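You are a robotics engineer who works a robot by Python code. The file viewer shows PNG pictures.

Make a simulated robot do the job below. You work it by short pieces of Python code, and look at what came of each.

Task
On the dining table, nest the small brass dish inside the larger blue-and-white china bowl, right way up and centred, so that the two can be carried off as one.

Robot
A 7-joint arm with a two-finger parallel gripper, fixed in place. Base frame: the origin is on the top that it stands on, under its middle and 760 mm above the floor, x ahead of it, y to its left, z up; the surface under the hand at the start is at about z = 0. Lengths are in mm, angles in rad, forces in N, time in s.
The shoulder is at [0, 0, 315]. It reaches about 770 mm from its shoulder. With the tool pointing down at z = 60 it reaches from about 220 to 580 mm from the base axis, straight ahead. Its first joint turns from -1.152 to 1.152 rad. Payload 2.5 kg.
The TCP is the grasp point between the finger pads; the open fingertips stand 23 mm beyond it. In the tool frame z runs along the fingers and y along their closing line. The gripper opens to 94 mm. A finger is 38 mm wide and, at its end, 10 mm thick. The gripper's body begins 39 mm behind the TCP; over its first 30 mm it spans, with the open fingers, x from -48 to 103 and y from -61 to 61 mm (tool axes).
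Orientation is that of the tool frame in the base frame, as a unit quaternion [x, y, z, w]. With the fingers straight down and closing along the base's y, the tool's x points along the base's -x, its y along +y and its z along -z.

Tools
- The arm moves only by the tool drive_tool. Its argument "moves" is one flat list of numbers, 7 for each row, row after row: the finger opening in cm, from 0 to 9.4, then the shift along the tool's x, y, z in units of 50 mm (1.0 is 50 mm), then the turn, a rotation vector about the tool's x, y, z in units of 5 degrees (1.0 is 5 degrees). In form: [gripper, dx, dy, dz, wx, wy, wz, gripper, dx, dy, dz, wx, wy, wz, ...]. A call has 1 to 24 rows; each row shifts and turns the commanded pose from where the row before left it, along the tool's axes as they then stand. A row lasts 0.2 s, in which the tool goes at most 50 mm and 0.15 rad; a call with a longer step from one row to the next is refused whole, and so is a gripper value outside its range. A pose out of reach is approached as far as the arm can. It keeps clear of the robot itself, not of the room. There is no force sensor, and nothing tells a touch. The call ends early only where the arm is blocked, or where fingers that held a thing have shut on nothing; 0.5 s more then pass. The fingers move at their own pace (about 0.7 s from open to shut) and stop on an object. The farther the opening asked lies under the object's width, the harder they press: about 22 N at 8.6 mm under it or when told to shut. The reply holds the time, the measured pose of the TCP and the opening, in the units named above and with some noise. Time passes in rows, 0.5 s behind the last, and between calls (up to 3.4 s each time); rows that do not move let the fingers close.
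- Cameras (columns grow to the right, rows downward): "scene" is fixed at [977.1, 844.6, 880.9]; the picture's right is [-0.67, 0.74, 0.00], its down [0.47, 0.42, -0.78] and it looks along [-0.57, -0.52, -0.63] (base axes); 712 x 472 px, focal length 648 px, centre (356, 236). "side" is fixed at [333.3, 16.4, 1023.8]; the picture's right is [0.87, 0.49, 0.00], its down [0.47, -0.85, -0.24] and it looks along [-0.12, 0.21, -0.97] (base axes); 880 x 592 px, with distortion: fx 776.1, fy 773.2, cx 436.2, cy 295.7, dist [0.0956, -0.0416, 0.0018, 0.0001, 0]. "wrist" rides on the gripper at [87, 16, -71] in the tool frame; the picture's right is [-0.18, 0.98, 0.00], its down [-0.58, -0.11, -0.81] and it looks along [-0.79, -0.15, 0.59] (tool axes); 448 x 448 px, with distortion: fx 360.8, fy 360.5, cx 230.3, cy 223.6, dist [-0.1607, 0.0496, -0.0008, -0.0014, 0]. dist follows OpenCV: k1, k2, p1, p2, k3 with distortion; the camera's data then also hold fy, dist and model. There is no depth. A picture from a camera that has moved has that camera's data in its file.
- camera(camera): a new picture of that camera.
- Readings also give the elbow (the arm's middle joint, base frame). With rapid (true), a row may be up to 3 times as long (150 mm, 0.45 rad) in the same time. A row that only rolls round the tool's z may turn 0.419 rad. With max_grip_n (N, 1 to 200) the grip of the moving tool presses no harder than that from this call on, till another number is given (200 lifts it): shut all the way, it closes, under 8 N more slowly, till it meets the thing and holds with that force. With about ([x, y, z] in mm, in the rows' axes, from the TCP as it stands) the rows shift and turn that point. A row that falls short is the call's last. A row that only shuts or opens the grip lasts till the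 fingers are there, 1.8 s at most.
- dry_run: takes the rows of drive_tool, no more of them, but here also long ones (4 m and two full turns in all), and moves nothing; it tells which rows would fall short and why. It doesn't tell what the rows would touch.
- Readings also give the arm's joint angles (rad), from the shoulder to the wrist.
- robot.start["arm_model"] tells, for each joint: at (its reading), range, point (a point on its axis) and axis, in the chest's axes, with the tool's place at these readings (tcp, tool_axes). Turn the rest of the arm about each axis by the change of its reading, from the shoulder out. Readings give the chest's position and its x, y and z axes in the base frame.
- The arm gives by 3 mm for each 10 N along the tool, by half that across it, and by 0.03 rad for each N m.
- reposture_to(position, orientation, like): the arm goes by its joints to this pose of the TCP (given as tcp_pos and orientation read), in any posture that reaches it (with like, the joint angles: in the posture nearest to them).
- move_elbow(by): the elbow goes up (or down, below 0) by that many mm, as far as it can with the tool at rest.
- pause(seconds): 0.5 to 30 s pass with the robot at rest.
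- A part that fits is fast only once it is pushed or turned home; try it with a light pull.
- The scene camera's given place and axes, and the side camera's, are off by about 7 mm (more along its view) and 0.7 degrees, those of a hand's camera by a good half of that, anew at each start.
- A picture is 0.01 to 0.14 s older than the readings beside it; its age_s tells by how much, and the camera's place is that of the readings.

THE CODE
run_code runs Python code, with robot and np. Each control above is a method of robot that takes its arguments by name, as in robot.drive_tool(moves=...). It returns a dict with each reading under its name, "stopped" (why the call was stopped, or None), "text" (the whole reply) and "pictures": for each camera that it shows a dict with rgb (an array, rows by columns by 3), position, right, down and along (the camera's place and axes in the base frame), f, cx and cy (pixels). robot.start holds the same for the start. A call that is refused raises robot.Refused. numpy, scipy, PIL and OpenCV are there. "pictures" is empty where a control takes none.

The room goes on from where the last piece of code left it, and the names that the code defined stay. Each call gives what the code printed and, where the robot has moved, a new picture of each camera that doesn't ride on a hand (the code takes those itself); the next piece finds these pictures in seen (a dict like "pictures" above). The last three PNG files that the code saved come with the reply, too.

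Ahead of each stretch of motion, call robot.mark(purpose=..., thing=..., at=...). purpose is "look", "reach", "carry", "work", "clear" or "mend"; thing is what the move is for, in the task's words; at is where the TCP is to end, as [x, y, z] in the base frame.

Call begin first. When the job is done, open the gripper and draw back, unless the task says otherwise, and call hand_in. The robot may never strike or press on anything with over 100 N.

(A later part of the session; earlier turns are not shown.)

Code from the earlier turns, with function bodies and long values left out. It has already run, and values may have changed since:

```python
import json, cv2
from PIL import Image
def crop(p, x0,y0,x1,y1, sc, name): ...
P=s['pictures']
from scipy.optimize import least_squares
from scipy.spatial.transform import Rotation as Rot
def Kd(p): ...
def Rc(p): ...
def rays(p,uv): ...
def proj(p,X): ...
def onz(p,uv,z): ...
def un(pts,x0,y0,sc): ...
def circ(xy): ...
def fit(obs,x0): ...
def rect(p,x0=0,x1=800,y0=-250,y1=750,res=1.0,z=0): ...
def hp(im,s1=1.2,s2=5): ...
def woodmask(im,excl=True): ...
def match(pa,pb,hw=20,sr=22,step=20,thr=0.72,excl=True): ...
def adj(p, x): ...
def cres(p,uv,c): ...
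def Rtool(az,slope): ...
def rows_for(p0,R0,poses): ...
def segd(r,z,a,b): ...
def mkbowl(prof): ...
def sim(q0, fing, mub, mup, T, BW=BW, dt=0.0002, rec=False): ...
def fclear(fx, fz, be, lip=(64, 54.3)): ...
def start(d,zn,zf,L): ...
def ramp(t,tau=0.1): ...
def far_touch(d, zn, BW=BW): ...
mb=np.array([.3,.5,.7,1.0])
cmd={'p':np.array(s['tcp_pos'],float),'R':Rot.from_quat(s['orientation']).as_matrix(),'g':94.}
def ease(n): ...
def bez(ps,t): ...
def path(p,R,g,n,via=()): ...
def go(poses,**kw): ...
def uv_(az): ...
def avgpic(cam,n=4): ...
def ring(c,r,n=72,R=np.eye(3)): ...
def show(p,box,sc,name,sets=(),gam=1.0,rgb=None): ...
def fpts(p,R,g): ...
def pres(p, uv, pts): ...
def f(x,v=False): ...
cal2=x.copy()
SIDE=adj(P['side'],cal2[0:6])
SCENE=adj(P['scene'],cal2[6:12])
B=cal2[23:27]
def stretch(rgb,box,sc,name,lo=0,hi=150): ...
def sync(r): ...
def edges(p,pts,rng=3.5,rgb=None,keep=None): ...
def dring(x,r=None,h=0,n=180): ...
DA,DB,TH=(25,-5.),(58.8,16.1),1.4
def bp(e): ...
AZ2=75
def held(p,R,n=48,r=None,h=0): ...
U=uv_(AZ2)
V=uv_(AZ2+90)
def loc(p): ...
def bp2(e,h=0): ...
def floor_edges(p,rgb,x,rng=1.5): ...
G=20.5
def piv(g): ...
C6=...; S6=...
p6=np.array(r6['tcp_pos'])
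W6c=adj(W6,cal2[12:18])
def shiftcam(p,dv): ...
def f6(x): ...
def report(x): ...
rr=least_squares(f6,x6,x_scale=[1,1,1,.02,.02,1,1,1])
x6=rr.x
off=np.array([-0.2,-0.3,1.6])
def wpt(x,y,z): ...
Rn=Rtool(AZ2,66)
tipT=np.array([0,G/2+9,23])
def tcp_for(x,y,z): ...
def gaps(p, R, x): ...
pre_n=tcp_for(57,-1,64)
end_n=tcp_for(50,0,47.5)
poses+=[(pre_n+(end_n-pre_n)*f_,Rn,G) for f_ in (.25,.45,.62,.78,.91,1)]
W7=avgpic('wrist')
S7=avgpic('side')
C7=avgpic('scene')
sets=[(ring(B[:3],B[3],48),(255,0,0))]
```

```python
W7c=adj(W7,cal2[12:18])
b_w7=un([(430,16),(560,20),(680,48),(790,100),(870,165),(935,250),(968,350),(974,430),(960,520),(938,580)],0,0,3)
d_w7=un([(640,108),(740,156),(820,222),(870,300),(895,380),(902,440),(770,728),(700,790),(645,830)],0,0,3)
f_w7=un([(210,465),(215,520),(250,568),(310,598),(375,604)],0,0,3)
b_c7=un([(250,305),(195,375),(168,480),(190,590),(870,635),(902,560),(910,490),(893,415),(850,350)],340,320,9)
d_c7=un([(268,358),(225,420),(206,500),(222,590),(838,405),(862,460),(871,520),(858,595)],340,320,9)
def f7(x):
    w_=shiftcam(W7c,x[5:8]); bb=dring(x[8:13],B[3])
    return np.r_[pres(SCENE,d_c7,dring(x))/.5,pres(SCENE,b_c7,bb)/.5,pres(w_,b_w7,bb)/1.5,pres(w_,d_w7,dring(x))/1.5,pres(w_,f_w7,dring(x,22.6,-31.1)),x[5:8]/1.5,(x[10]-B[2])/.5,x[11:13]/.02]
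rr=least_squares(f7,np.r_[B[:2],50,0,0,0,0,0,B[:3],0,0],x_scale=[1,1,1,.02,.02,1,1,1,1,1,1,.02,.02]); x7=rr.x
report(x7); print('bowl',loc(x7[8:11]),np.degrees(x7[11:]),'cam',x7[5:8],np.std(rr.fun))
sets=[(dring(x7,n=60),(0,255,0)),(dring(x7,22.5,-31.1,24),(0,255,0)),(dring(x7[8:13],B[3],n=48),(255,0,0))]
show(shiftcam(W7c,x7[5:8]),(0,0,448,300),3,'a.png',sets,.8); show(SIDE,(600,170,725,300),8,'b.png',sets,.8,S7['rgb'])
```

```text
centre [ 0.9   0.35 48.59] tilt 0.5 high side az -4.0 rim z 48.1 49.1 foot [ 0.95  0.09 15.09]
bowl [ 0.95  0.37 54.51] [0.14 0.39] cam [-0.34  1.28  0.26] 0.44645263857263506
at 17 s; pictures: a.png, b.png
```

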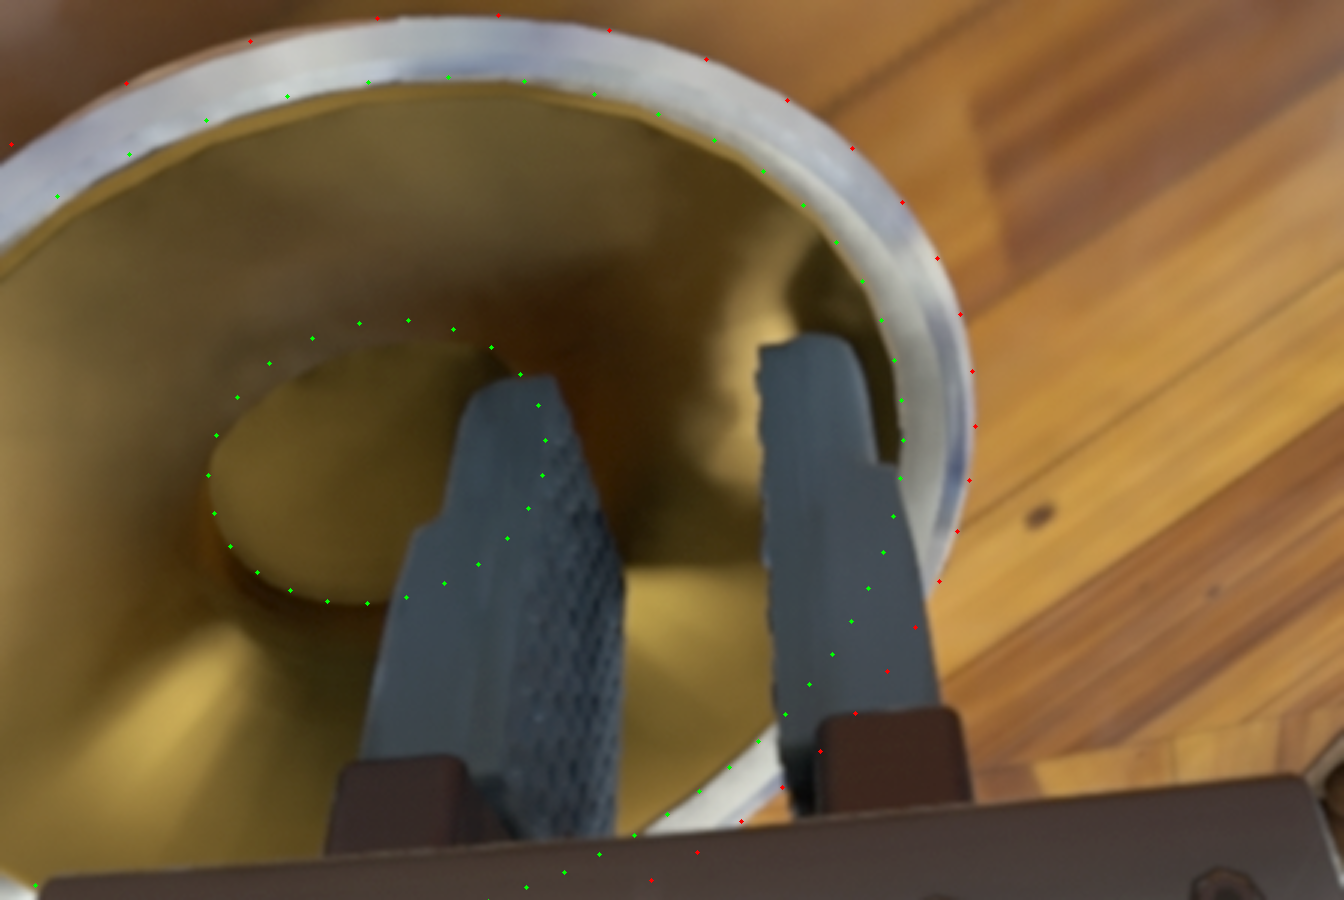

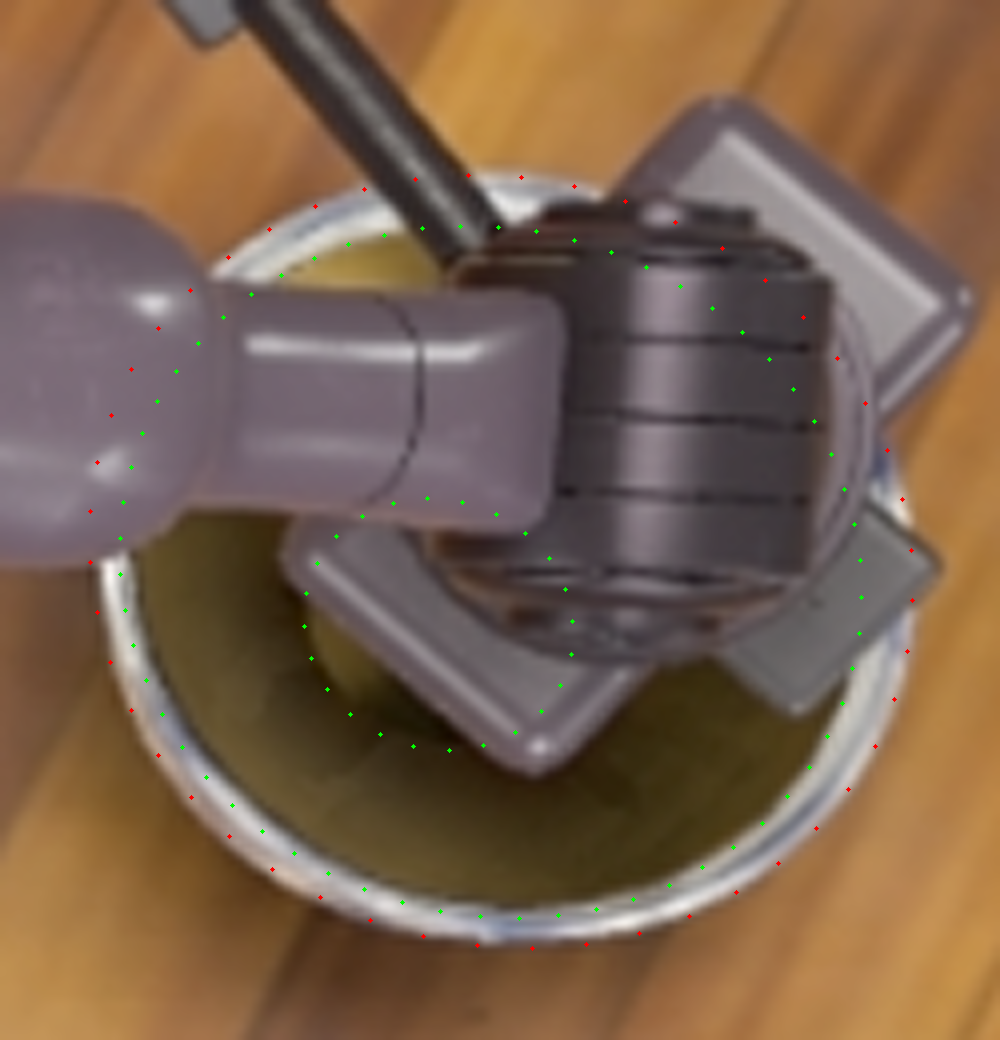

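```python
back=np.array([350.,300.,210.]); st=cmd['p'].copy(); up=-Rn[:,2]*.5+np.array([0,0,.5])
lead=[(st+up*2.5,Rn,G),(st+up*7,Rn,G)]
cmd['p']=lead[-1][0]; rest=path(back,Rn,G,9,via=[st+up*105]); cmd['p']=st
rest=[(p,R,G if p[2]<115 else 94.) for p,R,g in rest]
robot.mark(purpose='clear',thing='small brass dish',at=[float(v) for v in back])
r8=go(lead+rest)
S8=avgpic('side'); C8=avgpic('scene')
show(SIDE,(600,180,725,300),8,'b.png',[],.8,S8['rgb']); show(SCENE,(345,330,455,430),9,'c.png',[],.8,C8['rgb'])
```

```text
t: 19.9
tcp_pos: [347.9, 298.6, 209.9]
orientation: [0.128, 0.97, 0.207, 0.028]
grip_width: 93.9
joint angles: [-0.824, 0.536, -0.265, 1.845, 0.78, 0.579, 0.257]
elbow: [127.7, 122.4, 560.0]
joints allow a turn about the tool's z of: [2.793, -4.712]
chest position: [0.2, 0.8, 314.6]
chest axes: [[1.0, 0.0, 0.0], [0.0, 1.0, 0.0], [0.0, 0.0, 1.0]]
stopped None err [-2.1 -1.4 -0.1] [-0.1  -0.09  0.02]
at 20 s; pictures: scene, side, b.png, c.png
```

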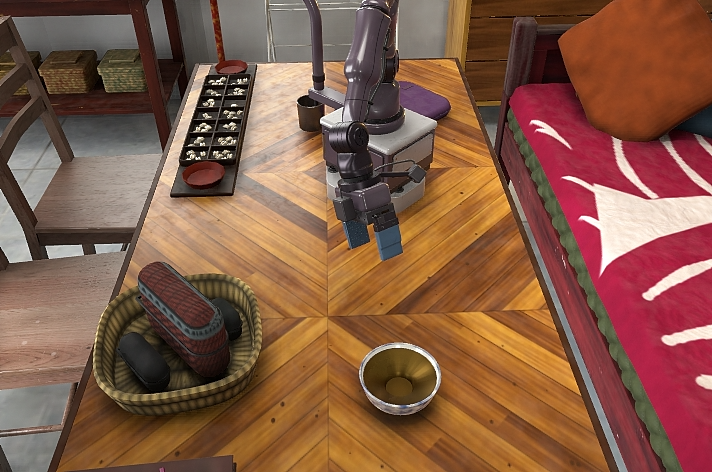

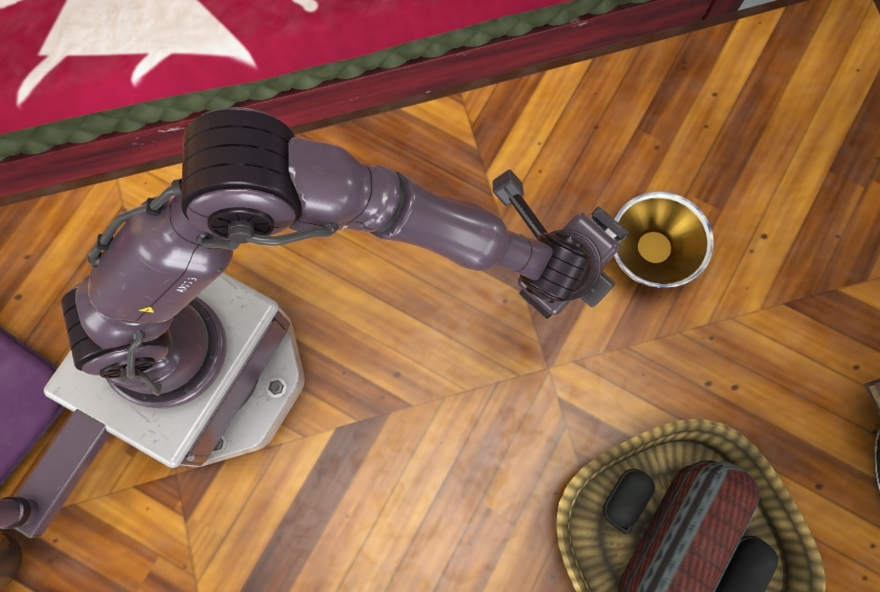

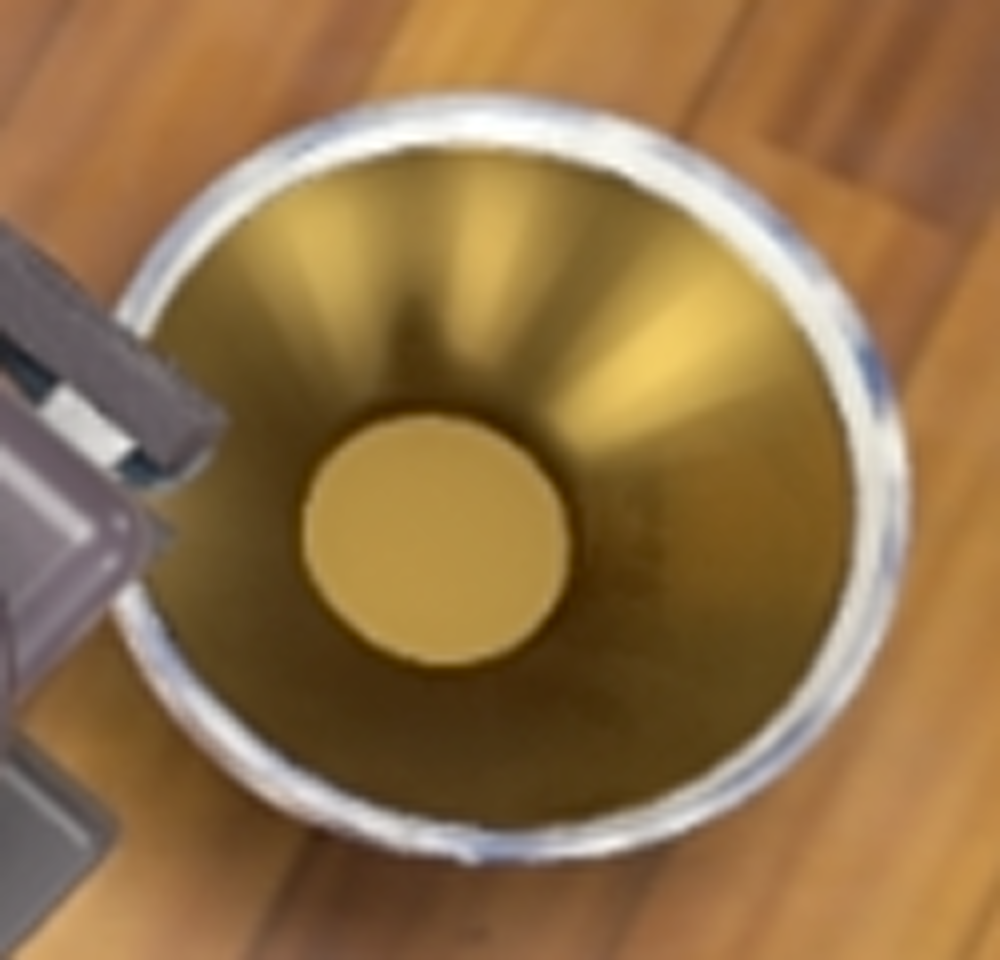

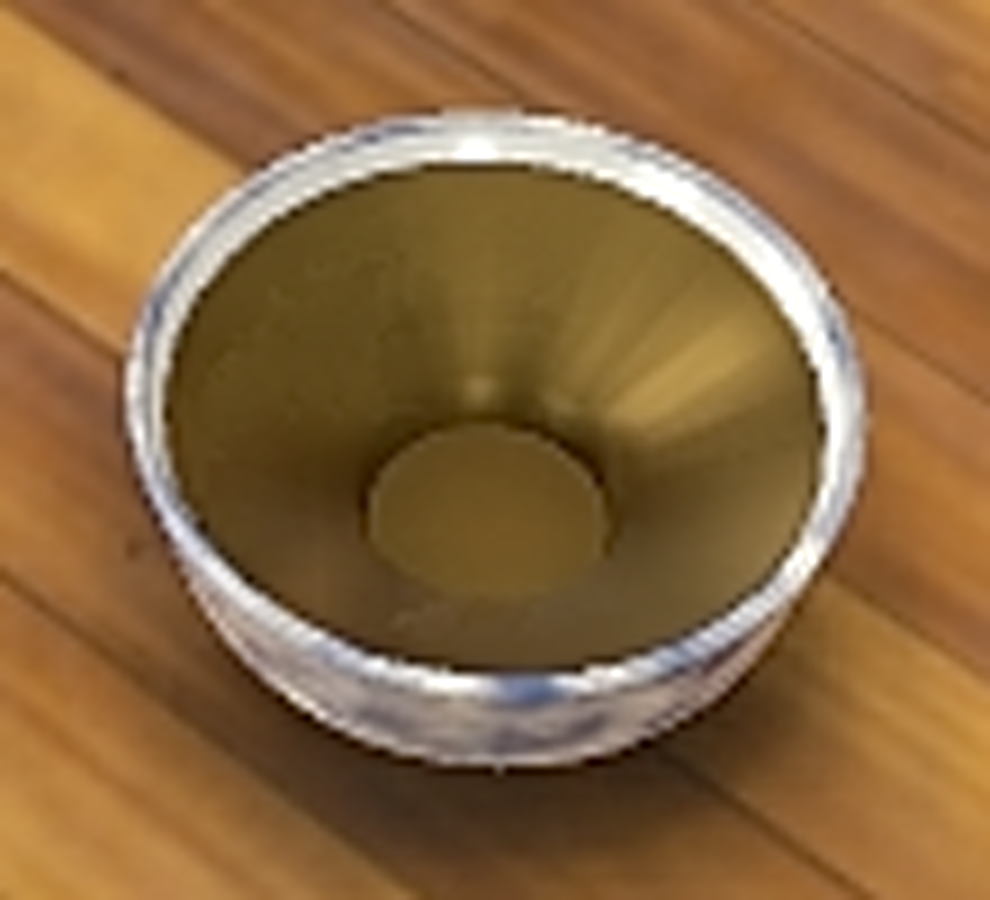

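```python
b_s8=un([(480,91),(620,113),(740,177),(840,283),(900,412),(911,520),(881,642),(800,753),(680,833),(530,864),(380,843),(120,312),(200,197),(330,117)],600,180,8)
d_s8=un([(150,338),(220,238),(320,173),(450,146),(580,167),(700,225),(795,320),(845,430),(857,530),(830,640),(765,735),(670,798)],600,180,8)
f_s8=un([(425,413),(525,450),(571,545),(535,630),(445,666),(345,625),(303,530),(340,448)],600,180,8)
b_c8=un([(480,110),(620,132),(750,207),(832,306),(866,420),(840,530),(760,628),(635,688),(490,704),(340,675),(220,595),(147,487),(124,390),(158,277),(242,182),(355,128)],345,330,9)
d_c8=un([(163,420),(185,330),(250,240),(350,184),(480,162),(610,183),(720,245),(795,330),(826,430),(808,520)],345,330,9)
f_c8=un([(365,515),(400,452),(485,424),(570,452),(611,520)],345,330,9)
def f8(x):
    bb=ring(x[5:8],B[3],180); fl=dring(x,22.4,-31.1)
    return np.r_[pres(SIDE,b_s8,bb),pres(SCENE,b_c8,bb),pres(SIDE,d_s8,dring(x,x[8])),pres(SCENE,d_c8,dring(x,x[8])),pres(SIDE,f_s8,fl),pres(SCENE,f_c8,fl)]
rr=least_squares(f8,np.r_[x7[:5],B[:3],60],x_scale=[1,1,1,.02,.02,1,1,1,1]); x8=rr.x
report(x8); print('bowl',loc(x8[5:8]),'dish off bowl centre',np.linalg.norm(x8[:2]-x8[5:7]).round(1),np.std(rr.fun))
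df=np.abs(cv2.GaussianBlur(C8['rgb'],(0,0),1).astype(int)-cv2.GaussianBlur(P['scene']['rgb'],(0,0),1)).max(2)
Image.fromarray(np.clip(df*4,0,255).astype('u1')).save('a.png')
```

```text
centre [ 1.14  0.65 48.57] tilt 0.1 high side az 176.0 rim z 48.4 48.7 foot [ 1.13  0.73 15.07]
bowl [ 1.28  0.83 54.25] dish off bowl centre 0.2 0.27174578102908364
at 20 s; pictures: a.png
```

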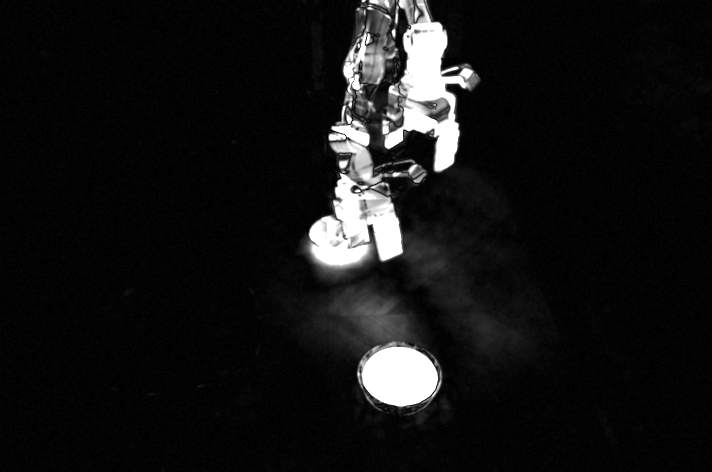

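Request:
hand_in()

```text
Handed in.
```

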